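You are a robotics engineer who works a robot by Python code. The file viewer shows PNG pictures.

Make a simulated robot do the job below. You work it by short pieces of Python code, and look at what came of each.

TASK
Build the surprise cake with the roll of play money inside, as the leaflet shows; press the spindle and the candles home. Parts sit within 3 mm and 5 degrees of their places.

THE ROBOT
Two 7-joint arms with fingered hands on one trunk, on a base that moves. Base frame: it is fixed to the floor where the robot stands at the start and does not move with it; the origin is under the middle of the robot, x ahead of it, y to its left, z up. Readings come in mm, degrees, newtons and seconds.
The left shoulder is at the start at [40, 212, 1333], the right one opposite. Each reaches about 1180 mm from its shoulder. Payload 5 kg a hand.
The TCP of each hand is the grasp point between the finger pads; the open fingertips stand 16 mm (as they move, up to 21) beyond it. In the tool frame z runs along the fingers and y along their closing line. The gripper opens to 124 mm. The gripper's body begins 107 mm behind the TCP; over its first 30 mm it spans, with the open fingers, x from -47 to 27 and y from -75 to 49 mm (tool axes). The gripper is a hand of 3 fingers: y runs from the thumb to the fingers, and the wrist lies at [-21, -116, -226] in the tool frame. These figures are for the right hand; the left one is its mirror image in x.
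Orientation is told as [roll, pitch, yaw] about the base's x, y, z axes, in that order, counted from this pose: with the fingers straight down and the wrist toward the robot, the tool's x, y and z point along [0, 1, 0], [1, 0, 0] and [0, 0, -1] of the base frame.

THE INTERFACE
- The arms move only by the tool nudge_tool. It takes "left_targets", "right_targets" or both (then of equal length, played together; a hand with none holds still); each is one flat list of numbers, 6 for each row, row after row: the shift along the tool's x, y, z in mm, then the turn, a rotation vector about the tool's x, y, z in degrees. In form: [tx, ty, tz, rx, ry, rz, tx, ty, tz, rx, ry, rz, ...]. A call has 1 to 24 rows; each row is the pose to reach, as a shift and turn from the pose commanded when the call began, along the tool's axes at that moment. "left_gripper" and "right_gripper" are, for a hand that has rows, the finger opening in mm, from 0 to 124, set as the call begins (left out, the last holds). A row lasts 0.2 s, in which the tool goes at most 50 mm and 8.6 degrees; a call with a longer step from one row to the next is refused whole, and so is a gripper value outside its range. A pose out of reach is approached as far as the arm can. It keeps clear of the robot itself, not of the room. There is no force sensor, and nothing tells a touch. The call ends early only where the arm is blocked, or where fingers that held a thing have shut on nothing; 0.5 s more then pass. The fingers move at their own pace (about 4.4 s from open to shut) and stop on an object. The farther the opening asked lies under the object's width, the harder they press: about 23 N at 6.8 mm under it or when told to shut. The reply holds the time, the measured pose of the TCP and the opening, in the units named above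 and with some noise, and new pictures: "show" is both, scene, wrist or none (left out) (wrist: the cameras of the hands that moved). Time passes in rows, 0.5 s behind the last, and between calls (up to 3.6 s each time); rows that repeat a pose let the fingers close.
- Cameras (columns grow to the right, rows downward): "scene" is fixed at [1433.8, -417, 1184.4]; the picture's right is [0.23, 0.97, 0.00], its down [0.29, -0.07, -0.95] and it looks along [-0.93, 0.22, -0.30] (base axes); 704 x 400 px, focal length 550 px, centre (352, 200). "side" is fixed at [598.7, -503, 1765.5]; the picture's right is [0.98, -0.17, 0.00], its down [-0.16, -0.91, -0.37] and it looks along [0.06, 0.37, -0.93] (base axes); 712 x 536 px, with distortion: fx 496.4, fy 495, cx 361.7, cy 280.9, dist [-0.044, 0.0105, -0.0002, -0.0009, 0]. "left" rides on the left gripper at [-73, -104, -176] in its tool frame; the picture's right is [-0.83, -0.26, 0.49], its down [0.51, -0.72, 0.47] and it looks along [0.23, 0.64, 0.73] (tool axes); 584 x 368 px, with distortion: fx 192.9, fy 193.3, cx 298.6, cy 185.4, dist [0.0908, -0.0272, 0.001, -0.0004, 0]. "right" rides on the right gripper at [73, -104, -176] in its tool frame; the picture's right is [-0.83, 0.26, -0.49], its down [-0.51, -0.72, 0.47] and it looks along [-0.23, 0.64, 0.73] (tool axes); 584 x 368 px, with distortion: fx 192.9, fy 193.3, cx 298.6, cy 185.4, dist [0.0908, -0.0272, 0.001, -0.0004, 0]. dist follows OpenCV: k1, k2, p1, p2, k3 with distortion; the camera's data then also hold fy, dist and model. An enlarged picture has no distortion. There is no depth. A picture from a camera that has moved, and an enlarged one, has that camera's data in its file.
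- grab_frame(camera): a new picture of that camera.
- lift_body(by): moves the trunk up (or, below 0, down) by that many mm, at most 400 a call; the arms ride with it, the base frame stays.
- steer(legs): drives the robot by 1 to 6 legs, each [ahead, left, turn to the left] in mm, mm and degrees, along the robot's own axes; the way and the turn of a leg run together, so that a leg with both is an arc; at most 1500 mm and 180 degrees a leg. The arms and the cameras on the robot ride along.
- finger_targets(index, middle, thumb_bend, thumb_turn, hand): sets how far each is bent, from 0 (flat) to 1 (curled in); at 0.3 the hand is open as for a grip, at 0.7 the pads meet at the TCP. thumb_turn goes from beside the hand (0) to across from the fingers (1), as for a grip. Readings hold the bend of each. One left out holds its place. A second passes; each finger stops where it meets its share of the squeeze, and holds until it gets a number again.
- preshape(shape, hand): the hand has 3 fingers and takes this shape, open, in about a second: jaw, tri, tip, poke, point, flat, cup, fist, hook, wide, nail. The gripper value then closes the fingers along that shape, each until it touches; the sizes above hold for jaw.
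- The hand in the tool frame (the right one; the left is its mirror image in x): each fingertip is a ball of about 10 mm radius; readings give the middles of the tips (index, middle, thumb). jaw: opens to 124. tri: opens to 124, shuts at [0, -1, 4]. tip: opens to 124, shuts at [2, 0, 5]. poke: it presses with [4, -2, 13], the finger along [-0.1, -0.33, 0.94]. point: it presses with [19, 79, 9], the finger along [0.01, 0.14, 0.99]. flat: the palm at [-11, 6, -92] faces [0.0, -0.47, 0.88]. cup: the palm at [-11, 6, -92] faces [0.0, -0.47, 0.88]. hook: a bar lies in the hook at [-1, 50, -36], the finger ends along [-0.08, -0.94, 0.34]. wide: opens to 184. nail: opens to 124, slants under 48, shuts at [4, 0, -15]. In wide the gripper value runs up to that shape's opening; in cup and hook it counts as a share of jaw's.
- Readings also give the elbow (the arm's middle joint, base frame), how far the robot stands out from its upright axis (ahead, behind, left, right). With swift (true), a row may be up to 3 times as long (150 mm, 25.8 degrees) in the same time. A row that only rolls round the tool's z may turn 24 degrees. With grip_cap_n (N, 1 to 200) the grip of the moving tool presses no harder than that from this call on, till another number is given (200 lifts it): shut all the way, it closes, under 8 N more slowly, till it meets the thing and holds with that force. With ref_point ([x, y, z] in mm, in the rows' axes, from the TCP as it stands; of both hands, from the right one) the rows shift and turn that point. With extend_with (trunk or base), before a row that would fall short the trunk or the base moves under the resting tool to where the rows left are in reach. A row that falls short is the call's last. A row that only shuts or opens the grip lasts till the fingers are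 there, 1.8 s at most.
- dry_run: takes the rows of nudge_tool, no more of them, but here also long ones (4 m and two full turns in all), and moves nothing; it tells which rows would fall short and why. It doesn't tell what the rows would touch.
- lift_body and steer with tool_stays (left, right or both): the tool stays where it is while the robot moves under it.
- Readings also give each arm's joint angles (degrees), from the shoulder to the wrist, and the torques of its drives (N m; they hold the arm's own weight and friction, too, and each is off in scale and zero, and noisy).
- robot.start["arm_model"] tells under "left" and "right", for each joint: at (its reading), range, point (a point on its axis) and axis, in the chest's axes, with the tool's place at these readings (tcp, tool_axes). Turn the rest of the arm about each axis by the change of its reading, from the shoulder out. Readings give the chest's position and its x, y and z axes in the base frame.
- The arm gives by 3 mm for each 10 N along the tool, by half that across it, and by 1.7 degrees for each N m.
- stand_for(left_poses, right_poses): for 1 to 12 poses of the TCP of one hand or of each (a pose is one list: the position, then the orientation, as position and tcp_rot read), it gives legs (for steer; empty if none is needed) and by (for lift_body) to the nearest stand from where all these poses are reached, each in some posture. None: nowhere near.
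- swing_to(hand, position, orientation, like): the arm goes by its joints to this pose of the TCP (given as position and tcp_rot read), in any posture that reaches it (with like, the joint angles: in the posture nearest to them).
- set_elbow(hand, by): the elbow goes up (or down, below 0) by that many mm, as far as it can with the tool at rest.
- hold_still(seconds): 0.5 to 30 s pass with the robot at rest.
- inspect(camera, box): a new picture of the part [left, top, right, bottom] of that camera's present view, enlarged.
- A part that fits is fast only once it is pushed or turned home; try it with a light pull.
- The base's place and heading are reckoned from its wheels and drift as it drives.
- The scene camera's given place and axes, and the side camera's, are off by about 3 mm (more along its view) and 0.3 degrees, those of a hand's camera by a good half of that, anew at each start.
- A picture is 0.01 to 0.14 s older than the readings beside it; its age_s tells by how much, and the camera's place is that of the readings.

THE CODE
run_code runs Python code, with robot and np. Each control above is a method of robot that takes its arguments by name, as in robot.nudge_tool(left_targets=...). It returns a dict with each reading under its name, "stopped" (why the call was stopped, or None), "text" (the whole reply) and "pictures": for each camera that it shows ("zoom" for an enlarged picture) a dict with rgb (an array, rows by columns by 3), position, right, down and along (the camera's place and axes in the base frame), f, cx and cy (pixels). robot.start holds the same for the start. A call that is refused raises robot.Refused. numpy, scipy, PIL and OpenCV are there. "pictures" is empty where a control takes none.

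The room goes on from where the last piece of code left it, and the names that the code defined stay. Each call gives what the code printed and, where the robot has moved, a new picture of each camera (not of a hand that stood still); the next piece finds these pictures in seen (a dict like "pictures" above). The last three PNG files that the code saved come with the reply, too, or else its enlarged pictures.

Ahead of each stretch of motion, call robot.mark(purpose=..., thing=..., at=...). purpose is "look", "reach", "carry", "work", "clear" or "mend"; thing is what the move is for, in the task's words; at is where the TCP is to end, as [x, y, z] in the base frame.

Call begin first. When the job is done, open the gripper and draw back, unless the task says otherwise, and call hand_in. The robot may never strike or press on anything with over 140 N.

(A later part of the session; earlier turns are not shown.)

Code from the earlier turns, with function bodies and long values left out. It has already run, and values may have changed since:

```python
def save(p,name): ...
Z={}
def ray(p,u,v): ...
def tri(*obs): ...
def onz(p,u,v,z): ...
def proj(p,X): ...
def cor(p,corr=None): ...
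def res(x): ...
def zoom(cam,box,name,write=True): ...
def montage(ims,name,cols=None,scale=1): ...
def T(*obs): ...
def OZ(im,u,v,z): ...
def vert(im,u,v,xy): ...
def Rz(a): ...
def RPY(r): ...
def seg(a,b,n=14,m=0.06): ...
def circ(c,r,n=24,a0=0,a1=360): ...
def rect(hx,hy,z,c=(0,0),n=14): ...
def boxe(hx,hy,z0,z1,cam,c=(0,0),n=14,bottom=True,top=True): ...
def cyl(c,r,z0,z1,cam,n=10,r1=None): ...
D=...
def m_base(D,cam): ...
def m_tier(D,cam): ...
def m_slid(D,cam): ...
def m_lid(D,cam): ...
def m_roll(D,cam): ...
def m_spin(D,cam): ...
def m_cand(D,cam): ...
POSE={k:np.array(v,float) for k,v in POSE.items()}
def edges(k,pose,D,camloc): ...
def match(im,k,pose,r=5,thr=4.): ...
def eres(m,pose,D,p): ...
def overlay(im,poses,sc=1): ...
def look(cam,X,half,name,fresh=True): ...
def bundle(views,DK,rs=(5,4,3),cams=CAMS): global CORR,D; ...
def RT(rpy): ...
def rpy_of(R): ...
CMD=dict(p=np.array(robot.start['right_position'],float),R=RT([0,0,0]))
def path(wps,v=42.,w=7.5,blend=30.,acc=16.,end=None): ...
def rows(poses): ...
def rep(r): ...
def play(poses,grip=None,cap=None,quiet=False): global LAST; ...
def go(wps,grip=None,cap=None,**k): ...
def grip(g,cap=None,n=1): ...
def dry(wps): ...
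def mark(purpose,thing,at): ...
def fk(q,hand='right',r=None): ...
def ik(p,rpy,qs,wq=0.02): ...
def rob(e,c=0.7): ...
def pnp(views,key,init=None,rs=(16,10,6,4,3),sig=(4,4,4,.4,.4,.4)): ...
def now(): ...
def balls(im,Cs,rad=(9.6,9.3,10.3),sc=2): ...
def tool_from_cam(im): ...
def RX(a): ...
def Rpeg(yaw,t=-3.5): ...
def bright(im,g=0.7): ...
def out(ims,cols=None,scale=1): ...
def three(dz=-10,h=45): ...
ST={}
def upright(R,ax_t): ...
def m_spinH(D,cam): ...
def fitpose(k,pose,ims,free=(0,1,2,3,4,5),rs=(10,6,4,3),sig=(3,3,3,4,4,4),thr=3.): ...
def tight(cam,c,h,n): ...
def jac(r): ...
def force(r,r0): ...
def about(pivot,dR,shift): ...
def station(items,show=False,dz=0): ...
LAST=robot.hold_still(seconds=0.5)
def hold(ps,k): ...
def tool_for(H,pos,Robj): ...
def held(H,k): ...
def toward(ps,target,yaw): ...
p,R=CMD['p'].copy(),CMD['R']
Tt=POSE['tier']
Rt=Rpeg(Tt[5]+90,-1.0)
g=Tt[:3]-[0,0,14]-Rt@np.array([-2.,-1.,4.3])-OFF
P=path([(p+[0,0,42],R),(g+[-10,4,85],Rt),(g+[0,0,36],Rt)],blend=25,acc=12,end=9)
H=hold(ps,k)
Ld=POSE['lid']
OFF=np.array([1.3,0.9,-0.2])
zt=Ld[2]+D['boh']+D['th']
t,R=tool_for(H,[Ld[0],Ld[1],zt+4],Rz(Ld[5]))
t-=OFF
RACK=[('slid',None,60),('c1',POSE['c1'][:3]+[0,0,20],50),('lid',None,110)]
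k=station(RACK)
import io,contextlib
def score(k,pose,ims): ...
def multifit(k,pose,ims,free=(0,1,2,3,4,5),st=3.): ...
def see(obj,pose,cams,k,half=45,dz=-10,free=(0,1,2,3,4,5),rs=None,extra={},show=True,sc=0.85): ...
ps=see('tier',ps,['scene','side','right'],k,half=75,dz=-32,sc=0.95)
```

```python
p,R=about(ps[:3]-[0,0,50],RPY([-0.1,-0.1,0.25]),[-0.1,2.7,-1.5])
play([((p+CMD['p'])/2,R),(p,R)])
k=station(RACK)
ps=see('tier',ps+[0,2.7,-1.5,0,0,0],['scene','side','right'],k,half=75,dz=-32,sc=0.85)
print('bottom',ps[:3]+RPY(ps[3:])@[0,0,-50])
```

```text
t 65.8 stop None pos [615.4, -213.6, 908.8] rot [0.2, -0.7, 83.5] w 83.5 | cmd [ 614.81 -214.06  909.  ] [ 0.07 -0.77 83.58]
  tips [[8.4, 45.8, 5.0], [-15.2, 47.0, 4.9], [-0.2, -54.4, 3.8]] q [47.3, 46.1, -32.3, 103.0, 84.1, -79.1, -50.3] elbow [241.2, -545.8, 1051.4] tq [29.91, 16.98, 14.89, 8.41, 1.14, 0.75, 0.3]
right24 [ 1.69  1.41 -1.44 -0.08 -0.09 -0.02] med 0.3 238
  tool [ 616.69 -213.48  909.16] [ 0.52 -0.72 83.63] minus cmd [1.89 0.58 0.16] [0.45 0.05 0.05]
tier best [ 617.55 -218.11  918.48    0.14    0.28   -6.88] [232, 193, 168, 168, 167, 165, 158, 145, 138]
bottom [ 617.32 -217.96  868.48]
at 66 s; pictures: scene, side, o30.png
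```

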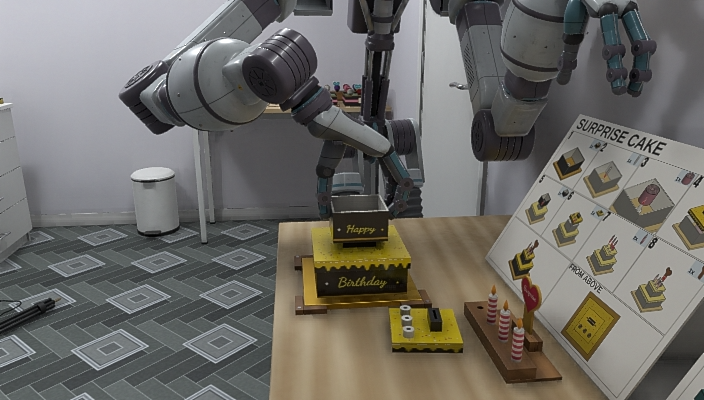

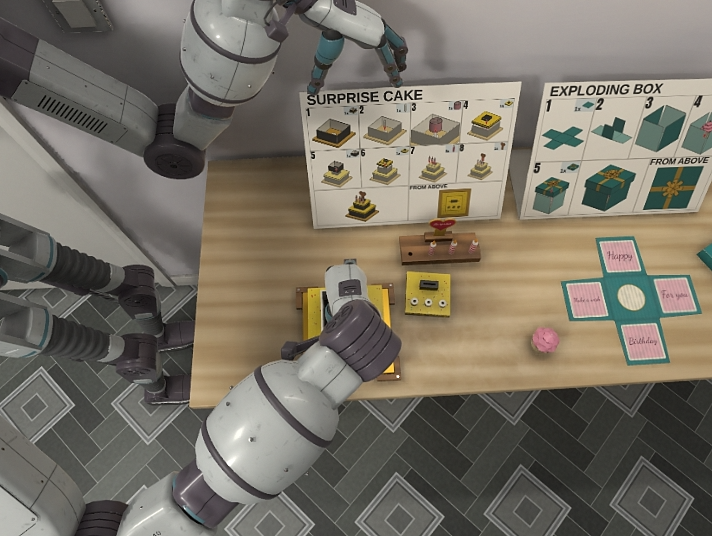

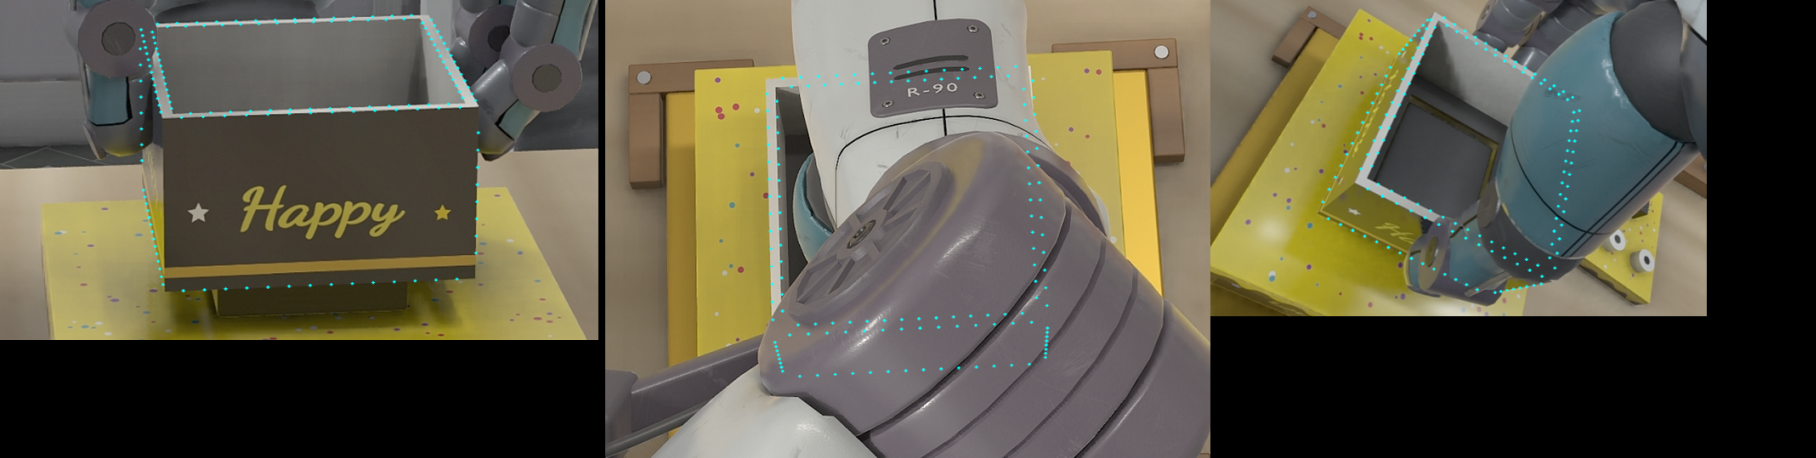

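```python
r0=LAST;p,R=CMD['p']+[0.15,0.05,0],CMD['R'];z0=ps[2]
play([(p-[0,0,z],R) for z in(2,4.5,7)]);F=force(LAST,r0);print('F',F)
ps=see('tier',ps-[0,0,7,0,0,0],['scene','side'],k,half=75,dz=-30,show=False)
assert F[2]<4 and ps[2]<z0-5.5 and np.abs(ps[3:5]).max()<1.5
play([(p-[0,0,z],R) for z in(11,14.5,16.6)]);print('F',force(LAST,r0))
ps=see('tier',[*ps[:2],902.7,0,0,ps[5]],['scene','side'],k,half=75,dz=-30)
POSE['slid']=see('slid',POSE['slid'],['scene','side'],k,half=65,dz=0,free=(0,1,5),show=False)
```

```text
t 66.7 stop None pos [615.2, -215.0, 903.2] rot [0.3, -0.7, 83.6] w 82.4 | cmd [ 614.96 -214.01  902.  ] [ 0.07 -0.77 83.58]
  tips [[7.2, 46.3, 5.0], [-15.4, 46.1, 4.9], [-0.2, -54.4, 3.8]] q [47.0, 45.9, -32.5, 102.6, 83.8, -78.7, -50.8] elbow [242.5, -542.9, 1048.4] tq [29.55, 17.9, 13.74, 10.17, 0.99, 0.96, 0.18]
F [-0.55 -0.68  0.56]
tier best [ 617.92 -217.98  911.07   -0.3    -0.25   -6.81] [171, 155, 143, 128, 128, 119, 103, 94, 92]
t 67.4 stop None pos [614.8, -213.9, 893.7] rot [0.3, -0.9, 83.4] w 82.3 | cmd [ 614.96 -214.01  892.4 ] [ 0.07 -0.77 83.58]
  tips [[8.2, 45.3, 4.6], [-15.4, 46.1, 4.9], [-0.3, -55.9, 4.0]] q [46.5, 45.7, -32.6, 102.0, 83.5, -78.1, -51.5] elbow [237.7, -540.9, 1045.8] tq [27.26, 16.47, 13.07, 9.11, 1.01, 0.51, 0.14]
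F [ 0.77 -0.98  3.17]
tier best [ 617.94 -218.06  902.91   -0.1    -0.01   -6.83] [166, 140, 140, 139, 132, 117, 117, 109, 94]
slid best [ 798.41 -167.2   794.38    0.      0.    -14.26] [364, 364, 364, 360, 136, 115, 101, 72, 71]
at 67 s; pictures: scene, right, side, o31.png
```

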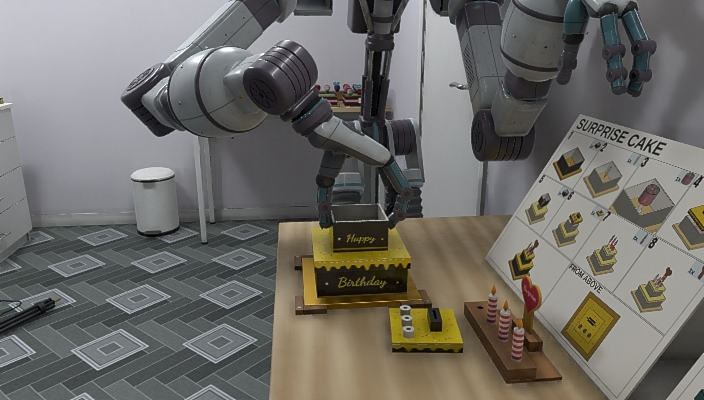

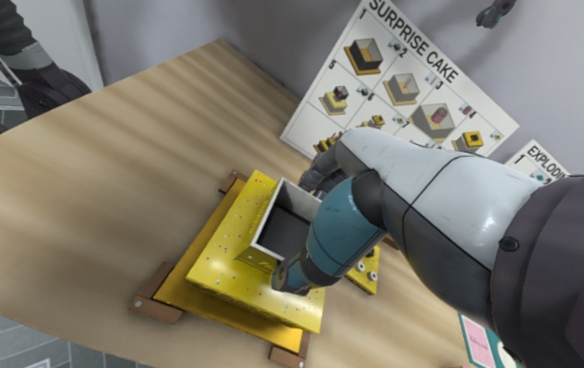

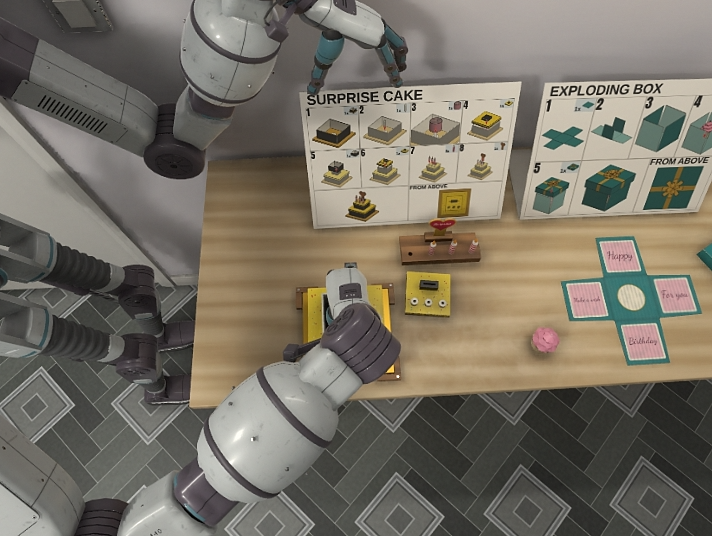

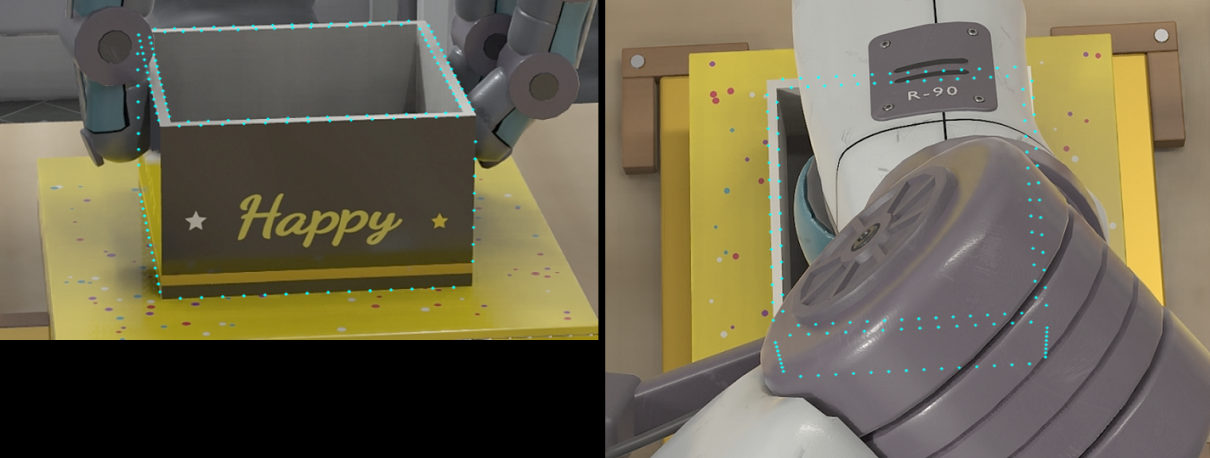

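```python
p,R=CMD['p'].copy(),CMD['R'];POSE['tier']=ps
mark('clear','upper tier',p+[0,0,50])
grip(101)
Sl=POSE['slid'];blk=Sl[:3]+Rz(Sl[5])@[0,D['kc'],0];OFF=np.array([1.9,1.3,-0.2])
Rs=Rpeg(Sl[5],-1.5);g=blk-Rs@np.array([-3.5,-1.,0])+[0,0,16.3]-OFF;print(g)
p2=p-2*R[:,1]*[1,1,0]
P=path([(p2+[0,0,3],R),(p2+[0,0,62],R),(g+[-40,-15,135],Rpeg(5,-1.5)),(g+[0,0,70],Rs),(g+[0,0,26],Rs)],blend=22,acc=14,end=8,w=8.2)
print(robot.dry_run(right_targets=rows(P))['text'][:60],len(P))
i=next(i for i,x in enumerate(P) if x[0][2]>925)+1;print(i,P[i-1][0])
play(P[:i],quiet=True);mark('reach','small lid',g);play(P[i:],grip=52)
POSE['tier']=see('tier',POSE['tier'],['scene','side'],k,half=75,dz=-30,show=False)
k=station([('slid',None,60),('c1',POSE['c1'][:3]+[0,0,20],40),('c2',POSE['c2'][:3]+[0,0,20],40),('c3',POSE['c3'][:3]+[0,0,20],40)])
ps=see('slid',Sl,['scene','side','right'],k,half=65,dz=10,free=(0,1,5))
```

```text
t 69.0 stop None pos [615.3, -214.1, 891.8] rot [0.2, -0.8, 83.6] w 102.5 | cmd [ 614.96 -214.01  892.4 ] [ 0.07 -0.77 83.58]
  tips [[9.4, 58.9, 4.9], [-15.0, 59.8, 4.7], [0.1, -62.8, 4.1]] q [46.4, 45.7, -32.7, 102.0, 83.4, -78.1, -51.5] elbow [239.4, -541.3, 1047.3] tq [29.41, 16.77, 13.22, 9.34, 0.96, 0.71, 0.29]
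[ 801.81 -151.71  810.91]
every row is in reach
right fingertips at the last pose, as  19
2 [ 614.74 -215.99  933.03]
t 73.6 stop None pos [800.6, -150.4, 836.5] rot [-0.2, -1.5, -14.2] w 50.7 | cmd [ 801.81 -151.71  836.91] [  0.    -1.5  -14.26]
  tips [[8.9, 36.0, 5.7], [-14.7, 35.9, 5.7], [0.2, -36.9, 4.1]] q [49.8, 22.1, -36.2, 90.8, 8.0, -79.4, 47.9] elbow [308.6, -370.8, 971.5] tq [34.85, 5.0, 9.59, 13.31, -1.08, 0.98, 0.28]
tier best [ 617.86 -218.22  902.88    0.03   -0.01   -6.81] [190, 157, 155, 145, 137, 115, 113, 111, 110]
right25 [-1.88 -1.94 -3.41 -0.11  0.08 -0.01] med 0.34 208
  tool [ 803.88 -150.17  837.  ] [  0.04  -1.54 -14.24] minus cmd [2.07 1.54 0.09] [ 0.04 -0.04  0.02]
slid best [ 798.39 -167.19  794.38    0.      0.    -14.24] [405, 405, 404, 163, 154, 128, 107, 105, 98]
at 74 s; pictures: scene, right, side, o32.png
```

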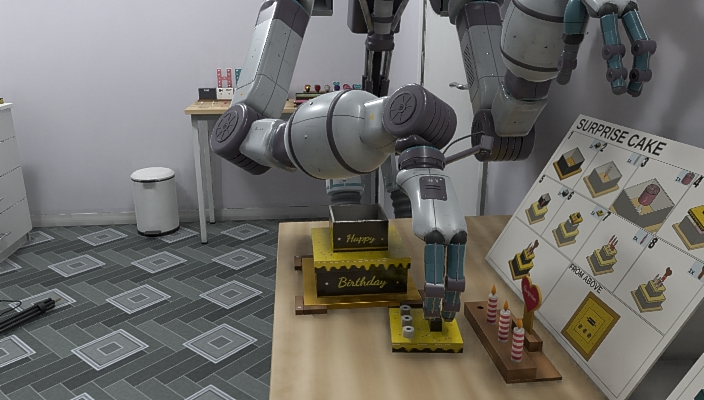

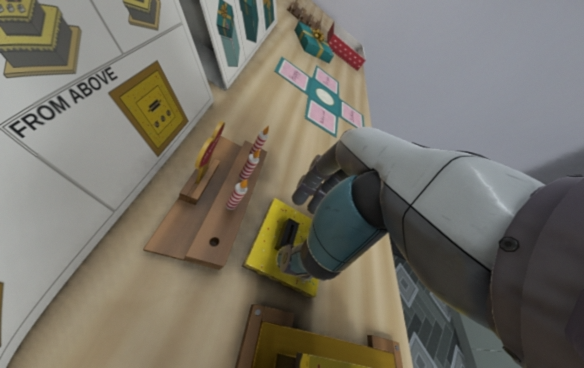

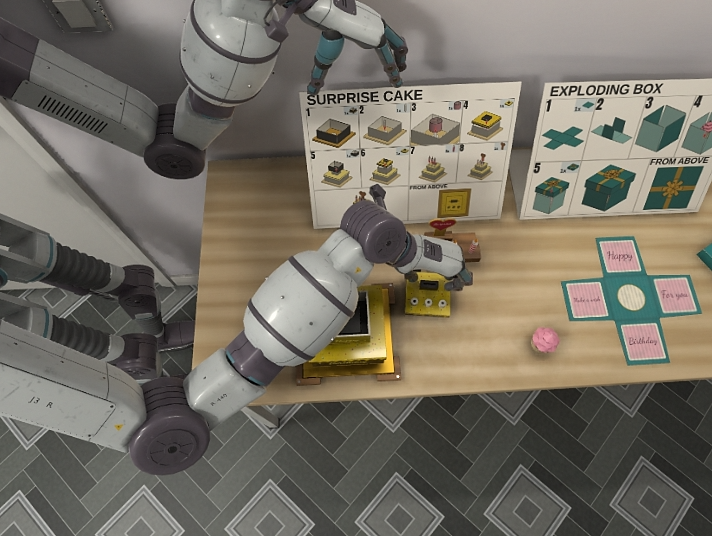

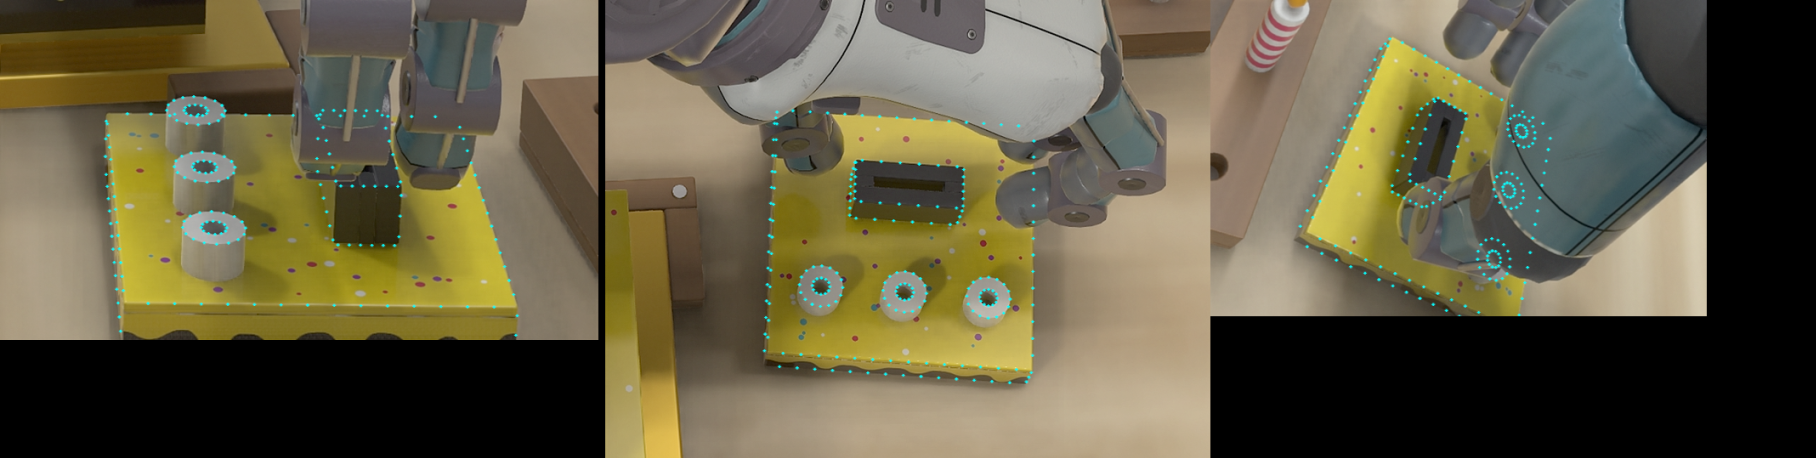

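```python
def armballs(q,r=None):
    p,R,J=fk(q,r=r);S=[]
    for t,rad in[(0,50),(.15,55),(.3,72),(.45,77),(.58,72),(.8,50),(1,62)]: S.append((J[4]+t*(J[5]-J[4]),rad))
    S+=[(J[3],75),(p+R@[73,-104,-176],25)]
    return S
def clear_box(q,top,half=47,r=None):
    c=POSE['base'];best=1e9
    for C,rad in armballs(q,r):
        l=Rz(c[5]).T@(C-[c[0],c[1],0]);d=np.array([max(abs(l[0])-half,0),max(abs(l[1])-half,0),max(l[2]-top,0)])
        best=min(best,np.linalg.norm(d)-rad)
    return round(best)
qn=np.array(LAST['right_joint angles']);print([(c,r) for c,r in armballs(qn)][2:5],clear_box(qn,903,43))
q2,e=ik(g,rpy_of(Rs),qn);print(q2,clear_box(q2,903,43))
Z['t1']=dict(seen['scene'],cam='scene');Z['t2']=dict(seen['side'],cam='side')
A=armballs(qn);out([balls(i,[a[0] for a in A],[a[1] for a in A],1) for i in('t1','t2')])
for u in(331,436): print(Rz(Sl[5]).T@(OZ('v_scene',u/.85,143/.85,830.5)-blk))
```

```text
[(array([ 511.96, -256.7 , 1004.12]), 72), (array([ 547.56, -231.82, 1016.05]), 77), (array([ 578.41, -210.25, 1026.39]), 72)] 39
[ 48.77  21.84 -36.59  88.65   7.21 -76.51  48.41] 21
[ 34.43 -11.79  36.12]
[33.93 12.89 36.12]
at 74 s; pictures: o33.png
```

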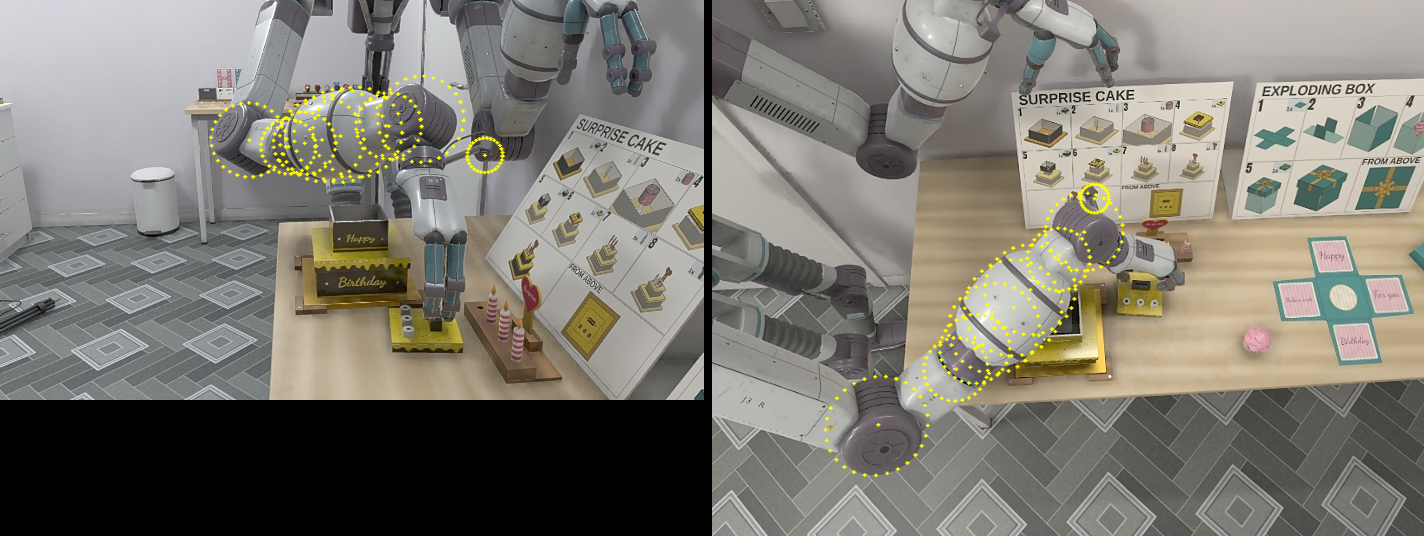

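```python
r0=LAST;g=g-0.5*Rs[:,0]
go([(g,Rs)],v=10,acc=6,end=3);print('F',force(LAST,r0),clear_box(LAST['right_joint angles'],903,43))
grip(0,cap=11)
CN=[('c1',POSE['c1'][:3]+[0,0,20],40),('c2',POSE['c2'][:3]+[0,0,20],40),('c3',POSE['c3'][:3]+[0,0,20],40)]
ps=see('slid',Sl,['scene','side'],k,half=65,dz=10,sc=1.1)
```

```text
t 75.0 stop None pos [802.7, -151.7, 812.5] rot [-0.2, -1.5, -14.2] w 50.6 | cmd [ 801.69 -152.2   810.91] [  0.    -1.5  -14.26]
  tips [[8.9, 36.0, 5.7], [-14.7, 35.9, 5.7], [-0.4, -35.8, 3.3]] q [48.8, 21.7, -36.4, 88.7, 7.0, -76.7, 48.2] elbow [302.0, -369.0, 963.3] tq [33.38, 5.5, 9.8, 13.32, -0.53, 0.76, 0.2]
F [ 1.91 -0.72  0.43] 22
t 76.5 stop None pos [802.8, -151.3, 812.0] rot [-0.1, -1.5, -14.2] w 32.2 | cmd [ 801.69 -152.2   810.91] [  0.    -1.5  -14.26]
  tips [[8.9, 24.2, 4.5], [-15.4, 24.8, 4.9], [-0.2, -28.1, 2.2]] q [48.8, 21.6, -36.4, 88.6, 7.1, -76.7, 48.1] elbow [302.6, -368.2, 965.5] tq [32.58, 5.67, 9.87, 12.31, -1.05, 1.07, 0.23]
slid best [ 799.51 -167.54  794.38   -0.01    0.03  -14.27] [279, 279, 110, 94, 93, 88, 85, 78, 69]
at 77 s; pictures: scene, right, side, o34.png
```

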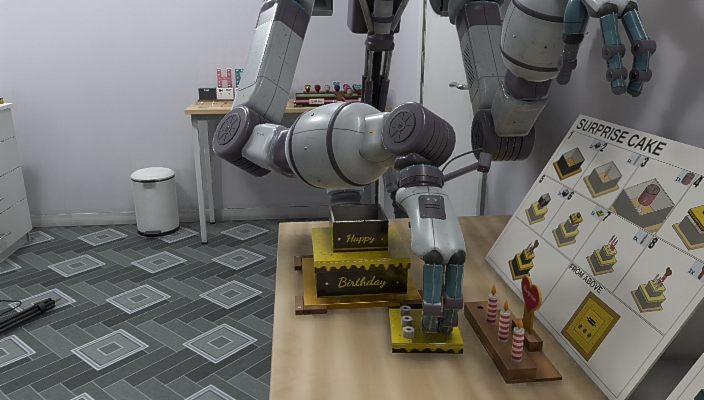

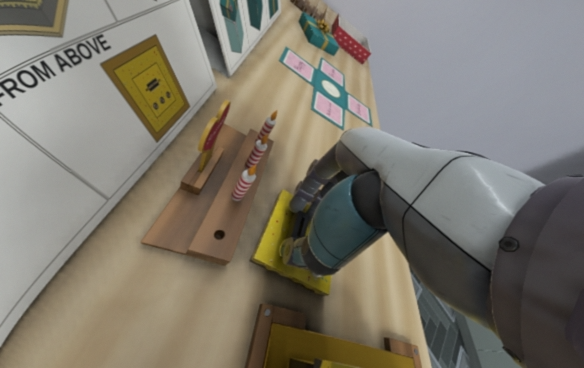

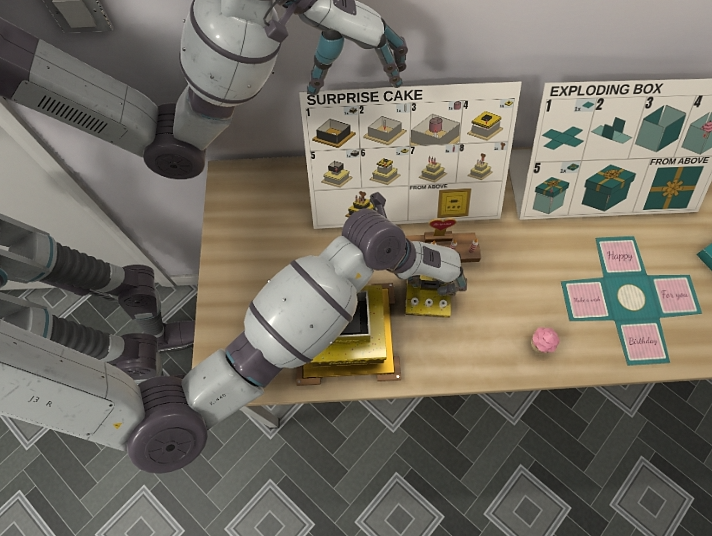

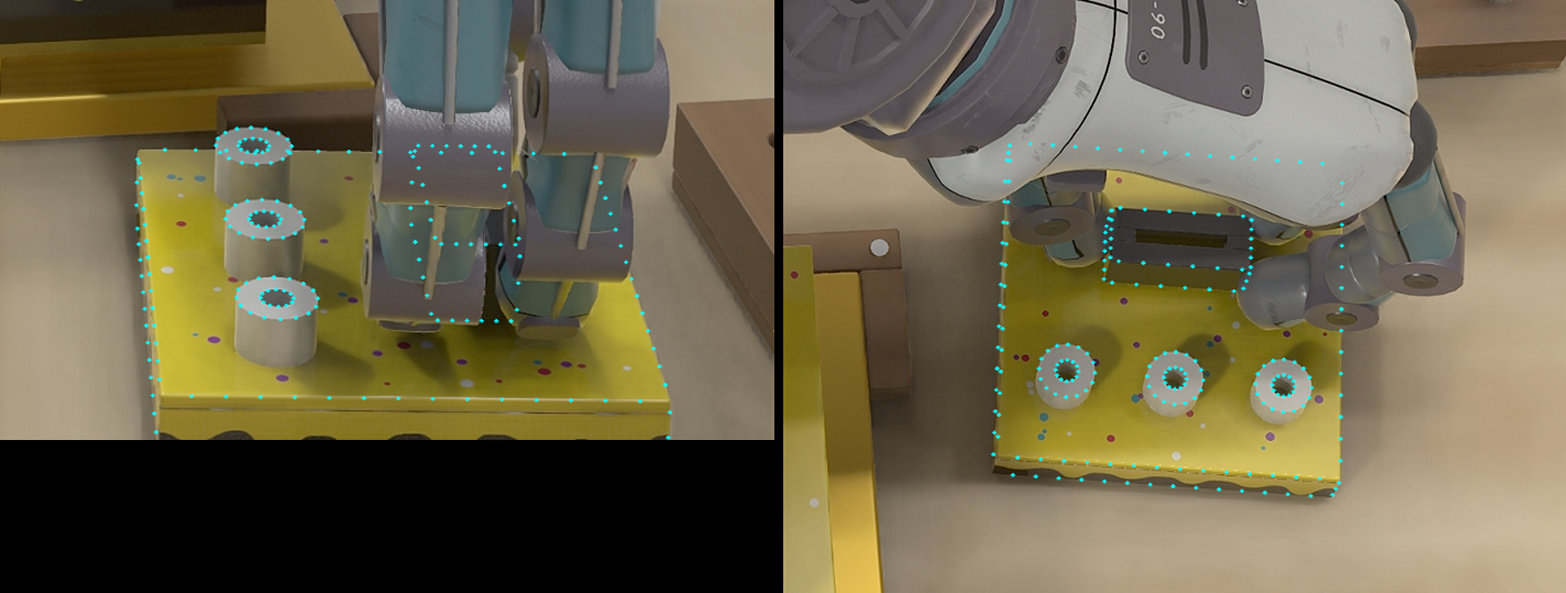

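```python
ST['x']=dict(p=CMD['p']+OFF+[0.3,0,0.4],R=CMD['R']);H=hold(ps,'x');Tt=POSE['tier']
t,R=tool_for(H,[Tt[0],Tt[1],Tt[2]+D['sh']+7],Rz(Tt[5]));t-=OFF
mark('carry','small lid',t-[0,0,19])
P=path([(CMD['p']+[-4,-2,150],CMD['R']),(t+[0,0,24],R),(t,R)],blend=40,acc=9,end=5,v=38)
d=robot.dry_run(right_targets=rows(P))['text'];print(d[:200],len(P));assert d.startswith('every')
play(P)
ps=see('slid',[Tt[0],Tt[1],Tt[2]+D['sh']+7,0,0,Tt[5]],['scene','side'],k,half=70,dz=-3,sc=1.1);print(Tt)
```

```text
every row is in reach
right fingertips at the last pose, as now bent (base frame): [[643.0, -196.0, 937.0], [641.0, -221.0, 937.0], [591.0, -199.0, 938.0]] 14
t 79.7 stop None pos [617.1, -202.3, 941.6] rot [0.1, -1.4, -6.8] w 32.0 | cmd [ 618.13 -202.45  941.74] [ 0.01 -1.53 -6.81]
  tips [[7.8, 24.8, 4.9], [-15.4, 24.8, 4.9], [-0.2, -28.1, 2.2]] q [36.9, 37.0, -27.5, 125.5, 18.3, -92.9, 45.9] elbow [203.6, -487.0, 975.2] tq [25.55, 13.38, 11.61, 11.54, -0.79, 1.0, 0.25]
slid best [ 617.54 -218.95  923.95    0.31    0.     -7.43] [252, 157, 152, 117, 97, 91, 80, 67, 66]
[ 617.86 -218.22  902.88    0.03   -0.01   -6.81]
at 80 s; pictures: scene, right, side, o35.png
```

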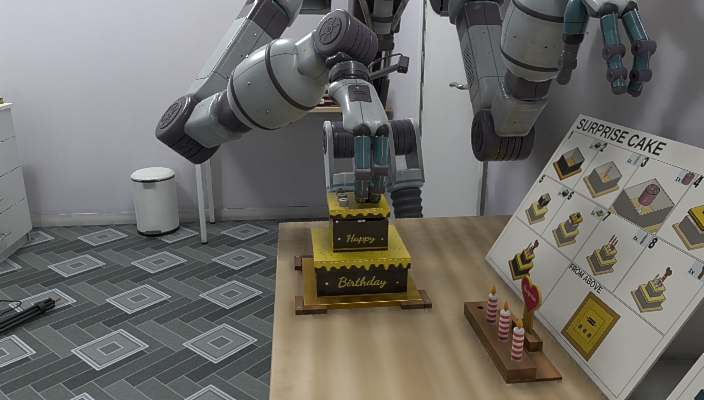

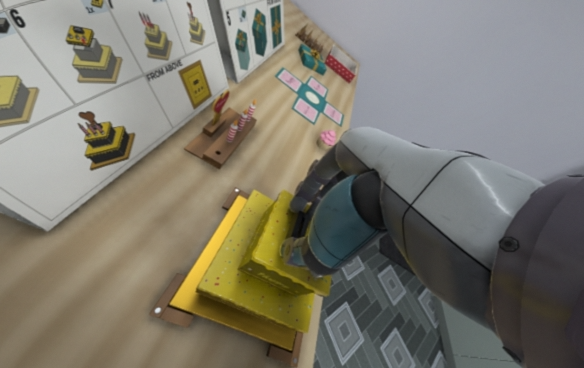

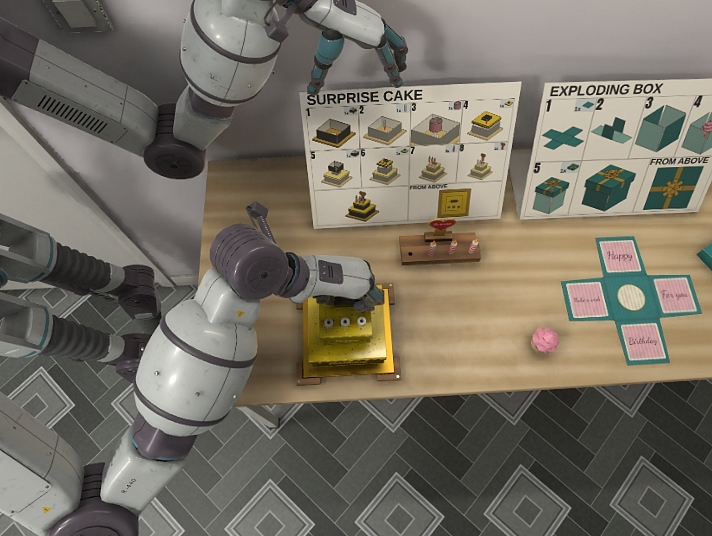

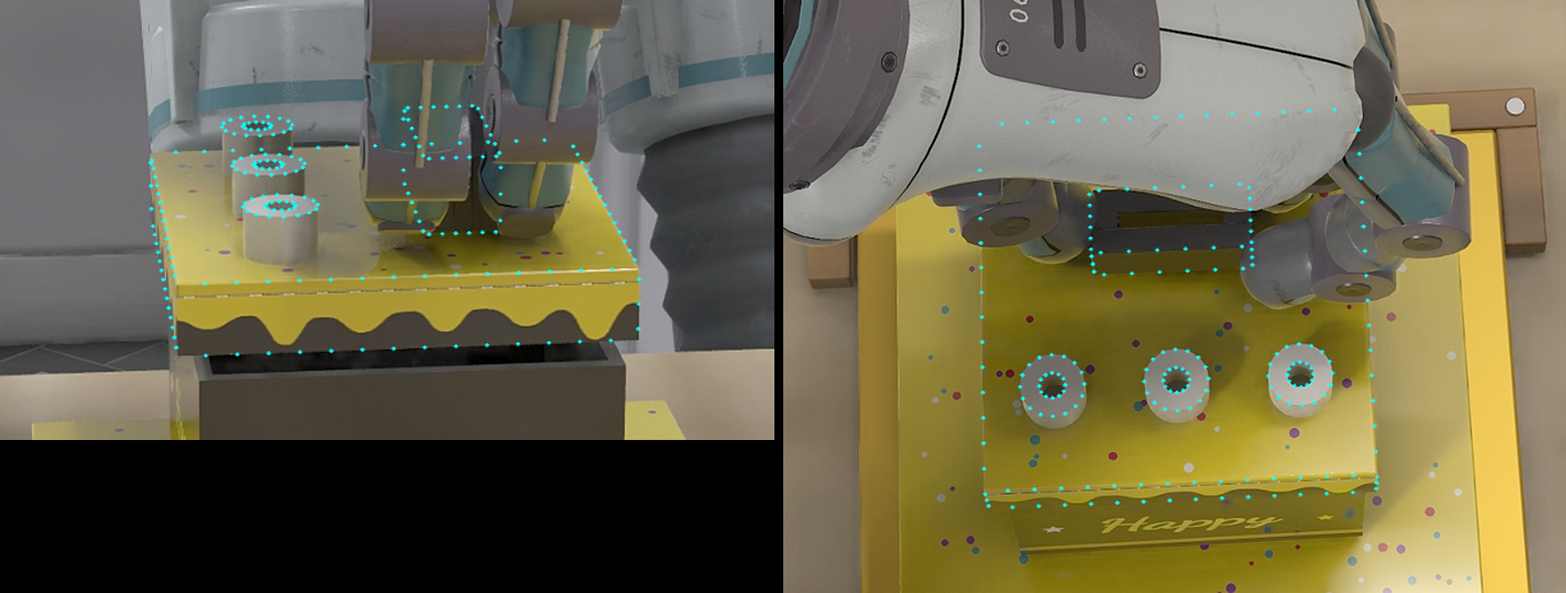

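```python
p,R=about(ps[:3],RPY([-0.2,0,0.5]),[0.15,0.55,0]);z0=ps[2]
play([(p-[0,0,z],R) for z in(2.2,4.6)]);r0=LAST
ps=see('slid',[Tt[0],Tt[1],z0-4.6,0,0,Tt[5]],['scene','side'],k,half=70,dz=-3,show=False)
e=Tt[:2]-ps[:2];print('err',e);assert np.abs(e).max()<1.2
p=p+[*(0.6*e),0]
play([(p-[0,0,z],R) for z in(6,8.5,11)]);F=force(LAST,r0);print('F',F)
ps=see('slid',[Tt[0],Tt[1],z0-11,0,0,Tt[5]],['scene','side'],k,half=70,dz=-3,show=False)
assert F[2]<4 and ps[2]<z0-9.3 and np.abs(ps[3:5]).max()<1.2
d=ps[2]-905.9+0.8
play([(p-[0,0,11+z],R) for z in(d*.45,d*.8,d)]);print('F',force(LAST,r0))
ps=see('slid',[Tt[0],Tt[1],905.9,0,0,Tt[5]],['scene','side'],k,half=70,dz=-3)
```

```text
t 80.3 stop None pos [619.9, -201.7, 935.8] rot [-0.4, -1.3, -6.3] w 32.0 | cmd [ 618.12 -201.82  937.08] [-0.19 -1.56 -6.3 ]
  tips [[7.8, 24.8, 4.9], [-15.4, 24.8, 4.9], [-0.2, -28.1, 2.2]] q [36.8, 37.1, -28.0, 125.2, 18.0, -92.5, 45.5] elbow [203.8, -486.8, 973.3] tq [23.82, 12.72, 10.44, 11.02, -1.08, 1.1, 0.37]
slid best [ 617.64 -218.24  919.55   -0.33    0.1    -6.91] [244, 197, 121, 111, 91, 89, 81, 78, 71]
err [0.22 0.02]
t 81.2 stop None pos [619.0, -201.7, 930.1] rot [-0.4, -1.3, -6.3] w 32.0 | cmd [ 618.25 -201.8   930.68] [-0.19 -1.56 -6.3 ]
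  tips [[7.8, 24.8, 4.9], [-15.4, 24.8, 4.9], [-0.2, -28.1, 2.2]] q [36.3, 37.1, -28.1, 124.9, 17.7, -91.8, 45.5] elbow [201.9, -483.4, 976.5] tq [23.94, 13.12, 10.95, 12.44, -1.03, 1.15, 0.18]
F [ 1.64 -0.03 -2.59]
slid best [ 617.59 -218.81  913.91   -0.05    0.05   -6.85] [237, 161, 107, 95, 83, 77, 76, 73, 72]
t 82.0 stop None pos [619.0, -201.5, 924.2] rot [-0.4, -1.3, -6.3] w 32.0 | cmd [ 618.25 -201.8   921.87] [-0.19 -1.56 -6.3 ]
  tips [[7.8, 24.8, 4.9], [-15.4, 24.8, 4.9], [-0.2, -28.1, 2.2]] q [35.7, 37.0, -28.3, 124.4, 17.2, -90.9, 45.5] elbow [200.8, -483.1, 973.1] tq [22.19, 12.5, 9.9, 9.77, -1.01, 1.02, 0.04]
F [-0.97  0.09  2.96]
slid best [ 617.71 -218.69  905.69    0.24   -0.02   -6.9 ] [248, 168, 158, 95, 86, 83, 77, 76, 74]
at 82 s; pictures: scene, right, side, o36.png
```

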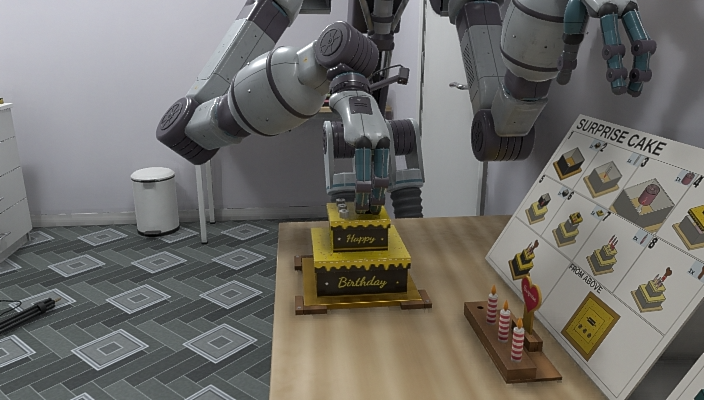

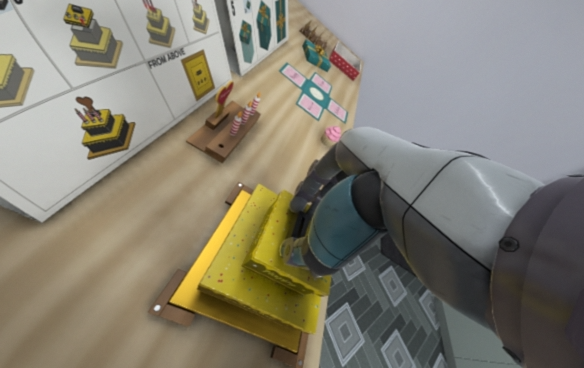

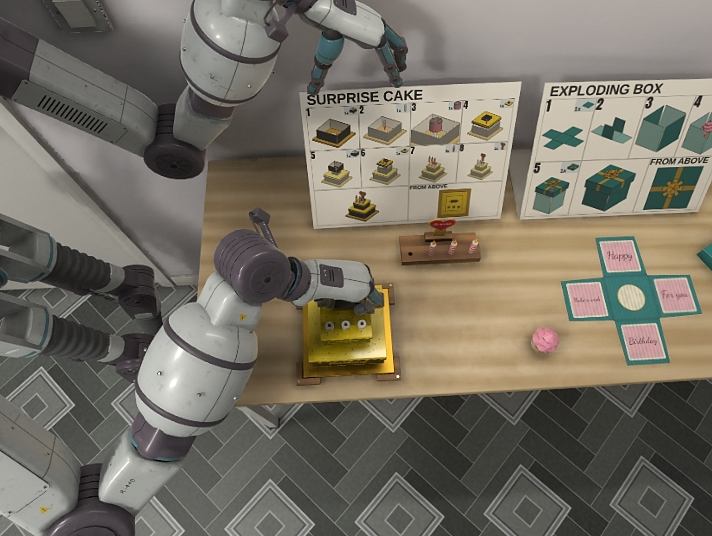

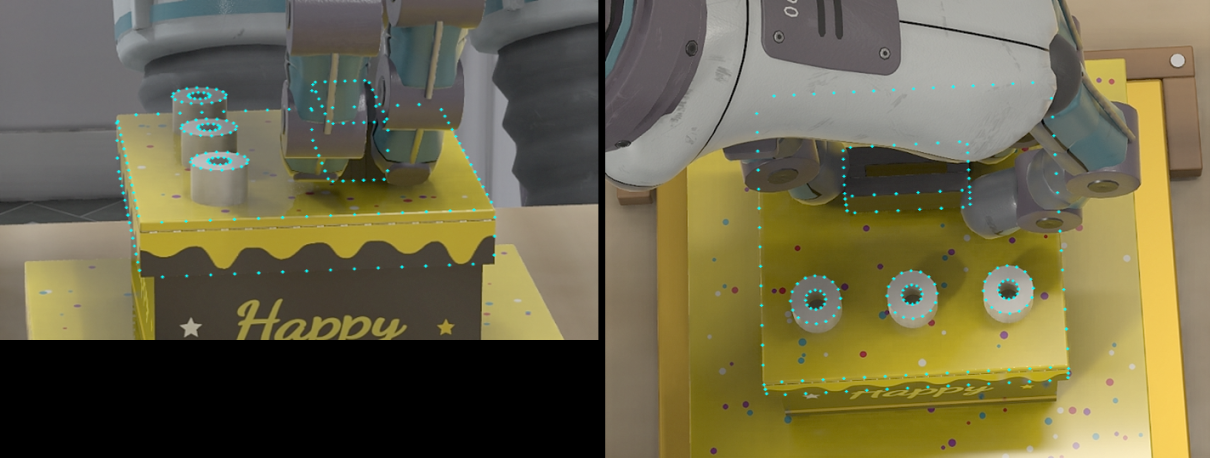

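```python
POSE['slid']=ps
hc=np.array([850.3,-40,840.])
look('scene',hc,42,'h1');look('side',hc,45,'h2');look('left',hc,45,'h3')
out([bright(i) for i in('h1','h2','h3')],2,1.2)
def fingerballs(yt):
    S=[]
    for x,ch in[(8.3,[(yt,4.8,9.3),(yt+14,-7,10.3),(yt+31,-33,10.5),(52,-80,11)]),(-15.2,[(yt,5.3,9.),(yt+16,-6,10.5),(yt+36,-37,10.8),(52,-85,11)]),(0,[(-yt,3.5,10.3),(-yt-7,-15,11.3),(-yt-13,-55,14)])]:
        ch=np.array(ch,float)
        for a,b in zip(ch[:-1],ch[1:]):
            for t in np.linspace(0,1,6): c=a+t*(b-a);S.append([x,c[0],c[1],c[2]])
        for c in ch[1:3]:
            for s in(-1,1):
                for an in np.radians(np.arange(0,360,45)): S.append([x+s*(c[2]-1),c[0]+(c[2]-2)*np.cos(an),c[1]+(c[2]-2)*np.sin(an),2])
    return np.array(S)
def candleballs(c): return np.array([[c[0],c[1],c[2]+z,r] for z,r in[(z,6.1) for z in range(0,40,3)]+[(44,3),(48,4),(52,3),(57,1)]])
Rr_=Rz(-7.05)
heart=np.array([[*(np.array([850.3,-39.8,0])+Rr_@[u,0,z]),2.5] for u in np.arange(-25,25.1,2.5) for z in np.arange(800,870,2.5) if abs(u)<=10 or z>828])
def fclear(c,yaw,obs,yt,hz=31):
    R=Rpeg(yaw);p=np.array(c)+[0,0,hz]-R@np.array([-3.6,4,4.5]);F=fingerballs(yt);m=1e9
    for up in(0,10,20,35):
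        W=F[:,:3]@R.T+p+[0,0,up]
        m=min(m,(np.linalg.norm(W[:,None]-obs[None,:,:3],axis=2)-F[:,3:]-obs[None,:,3]).min())
    return round(float(m),1)
C={k:np.array([*POSE[k][:2],799.9]) for k in('c1','c2','c3')}
for nm,others in[('c3',['c2','c1']),('c2',['c1']),('c1',[]),('c1',['c2']),('c2',[])]:
    obs=np.concatenate([heart]+[candleballs(C[o]) for o in others])
    print(nm,others,{y:fclear(C[nm],y,obs,20) for y in(-60,-50,-40,-10,0,10,15,20,25,30,40,50,60,70,110,120,130)})
SK=[POSE['slid'][:3]+Rz(POSE['slid'][5])@[i*D['sx'],D['sy'],D['sz']] for i in(-1,0,1)];print(SK)
for yt in(9,20): print('place',yt,{y:fclear(SK[1],y,candleballs(SK[0]),yt) for y in(25,30,35,40,45,50,55,60,70)})
```

```text
c3 ['c2', 'c1'] {-60: 9.6, -50: 7.5, -40: 8.2, -10: -2.2, 0: -3.7, 10: -4.7, 15: -3.5, 20: -1.3, 25: 1.8, 30: 5.1, 40: 10.4, 50: 15.3, 60: 20.0, 70: 24.5, 110: 1.2, 120: 2.8, 130: -0.0}
c2 ['c1'] {-60: -3.4, -50: 0.2, -40: 4.3, -10: -2.2, 0: -3.8, 10: -4.7, 15: -3.6, 20: -1.3, 25: 1.8, 30: 5.1, 40: 1.8, 50: -4.2, 60: -10.3, 70: -12.1, 110: -12.2, 120: -11.3, 130: -9.5}
c1 [] {-60: 4.9, -50: 10.9, -40: 15.9, -10: 18.4, 0: 11.0, 10: 3.1, 15: -0.5, 20: -3.1, 25: -3.6, 30: -5.4, 40: -8.7, 50: -11.0, 60: -11.7, 70: -11.7, 110: -7.8, 120: -2.2, 130: 3.7}
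c1 ['c2'] {-60: 4.9, -50: 1.1, -40: -4.9, -10: -0.2, 0: -4.4, 10: -7.8, 15: -6.7, 20: -5.8, 25: -5.5, 30: -5.4, 40: -8.7, 50: -11.0, 60: -11.7, 70: -11.7, 110: -7.8, 120: -2.2, 130: 3.7}
c2 [] {-60: -3.4, -50: 0.2, -40: 4.3, -10: 21.3, 0: 19.7, 10: 15.5, 15: 13.3, 20: 11.4, 25: 9.3, 30: 7.0, 40: 1.8, 50: -4.2, 60: -10.3, 70: -12.1, 110: -12.2, 120: -11.3, 130: -9.5}
[array([ 585.99, -239.06,  915.99]), array([ 614.83, -242.55,  915.99]), array([ 643.67, -246.04,  915.99])]
place 9 {25: -3.7, 30: -3.6, 35: -2.4, 40: -0.7, 45: 1.3, 50: 3.2, 55: 4.3, 60: 5.6, 70: 4.7}
place 20 {25: -4.8, 30: -2.8, 35: -0.7, 40: 1.6, 45: 3.8, 50: 5.9, 55: 7.9, 60: 9.9, 70: 12.5}
at 82 s; pictures: o37.png
```

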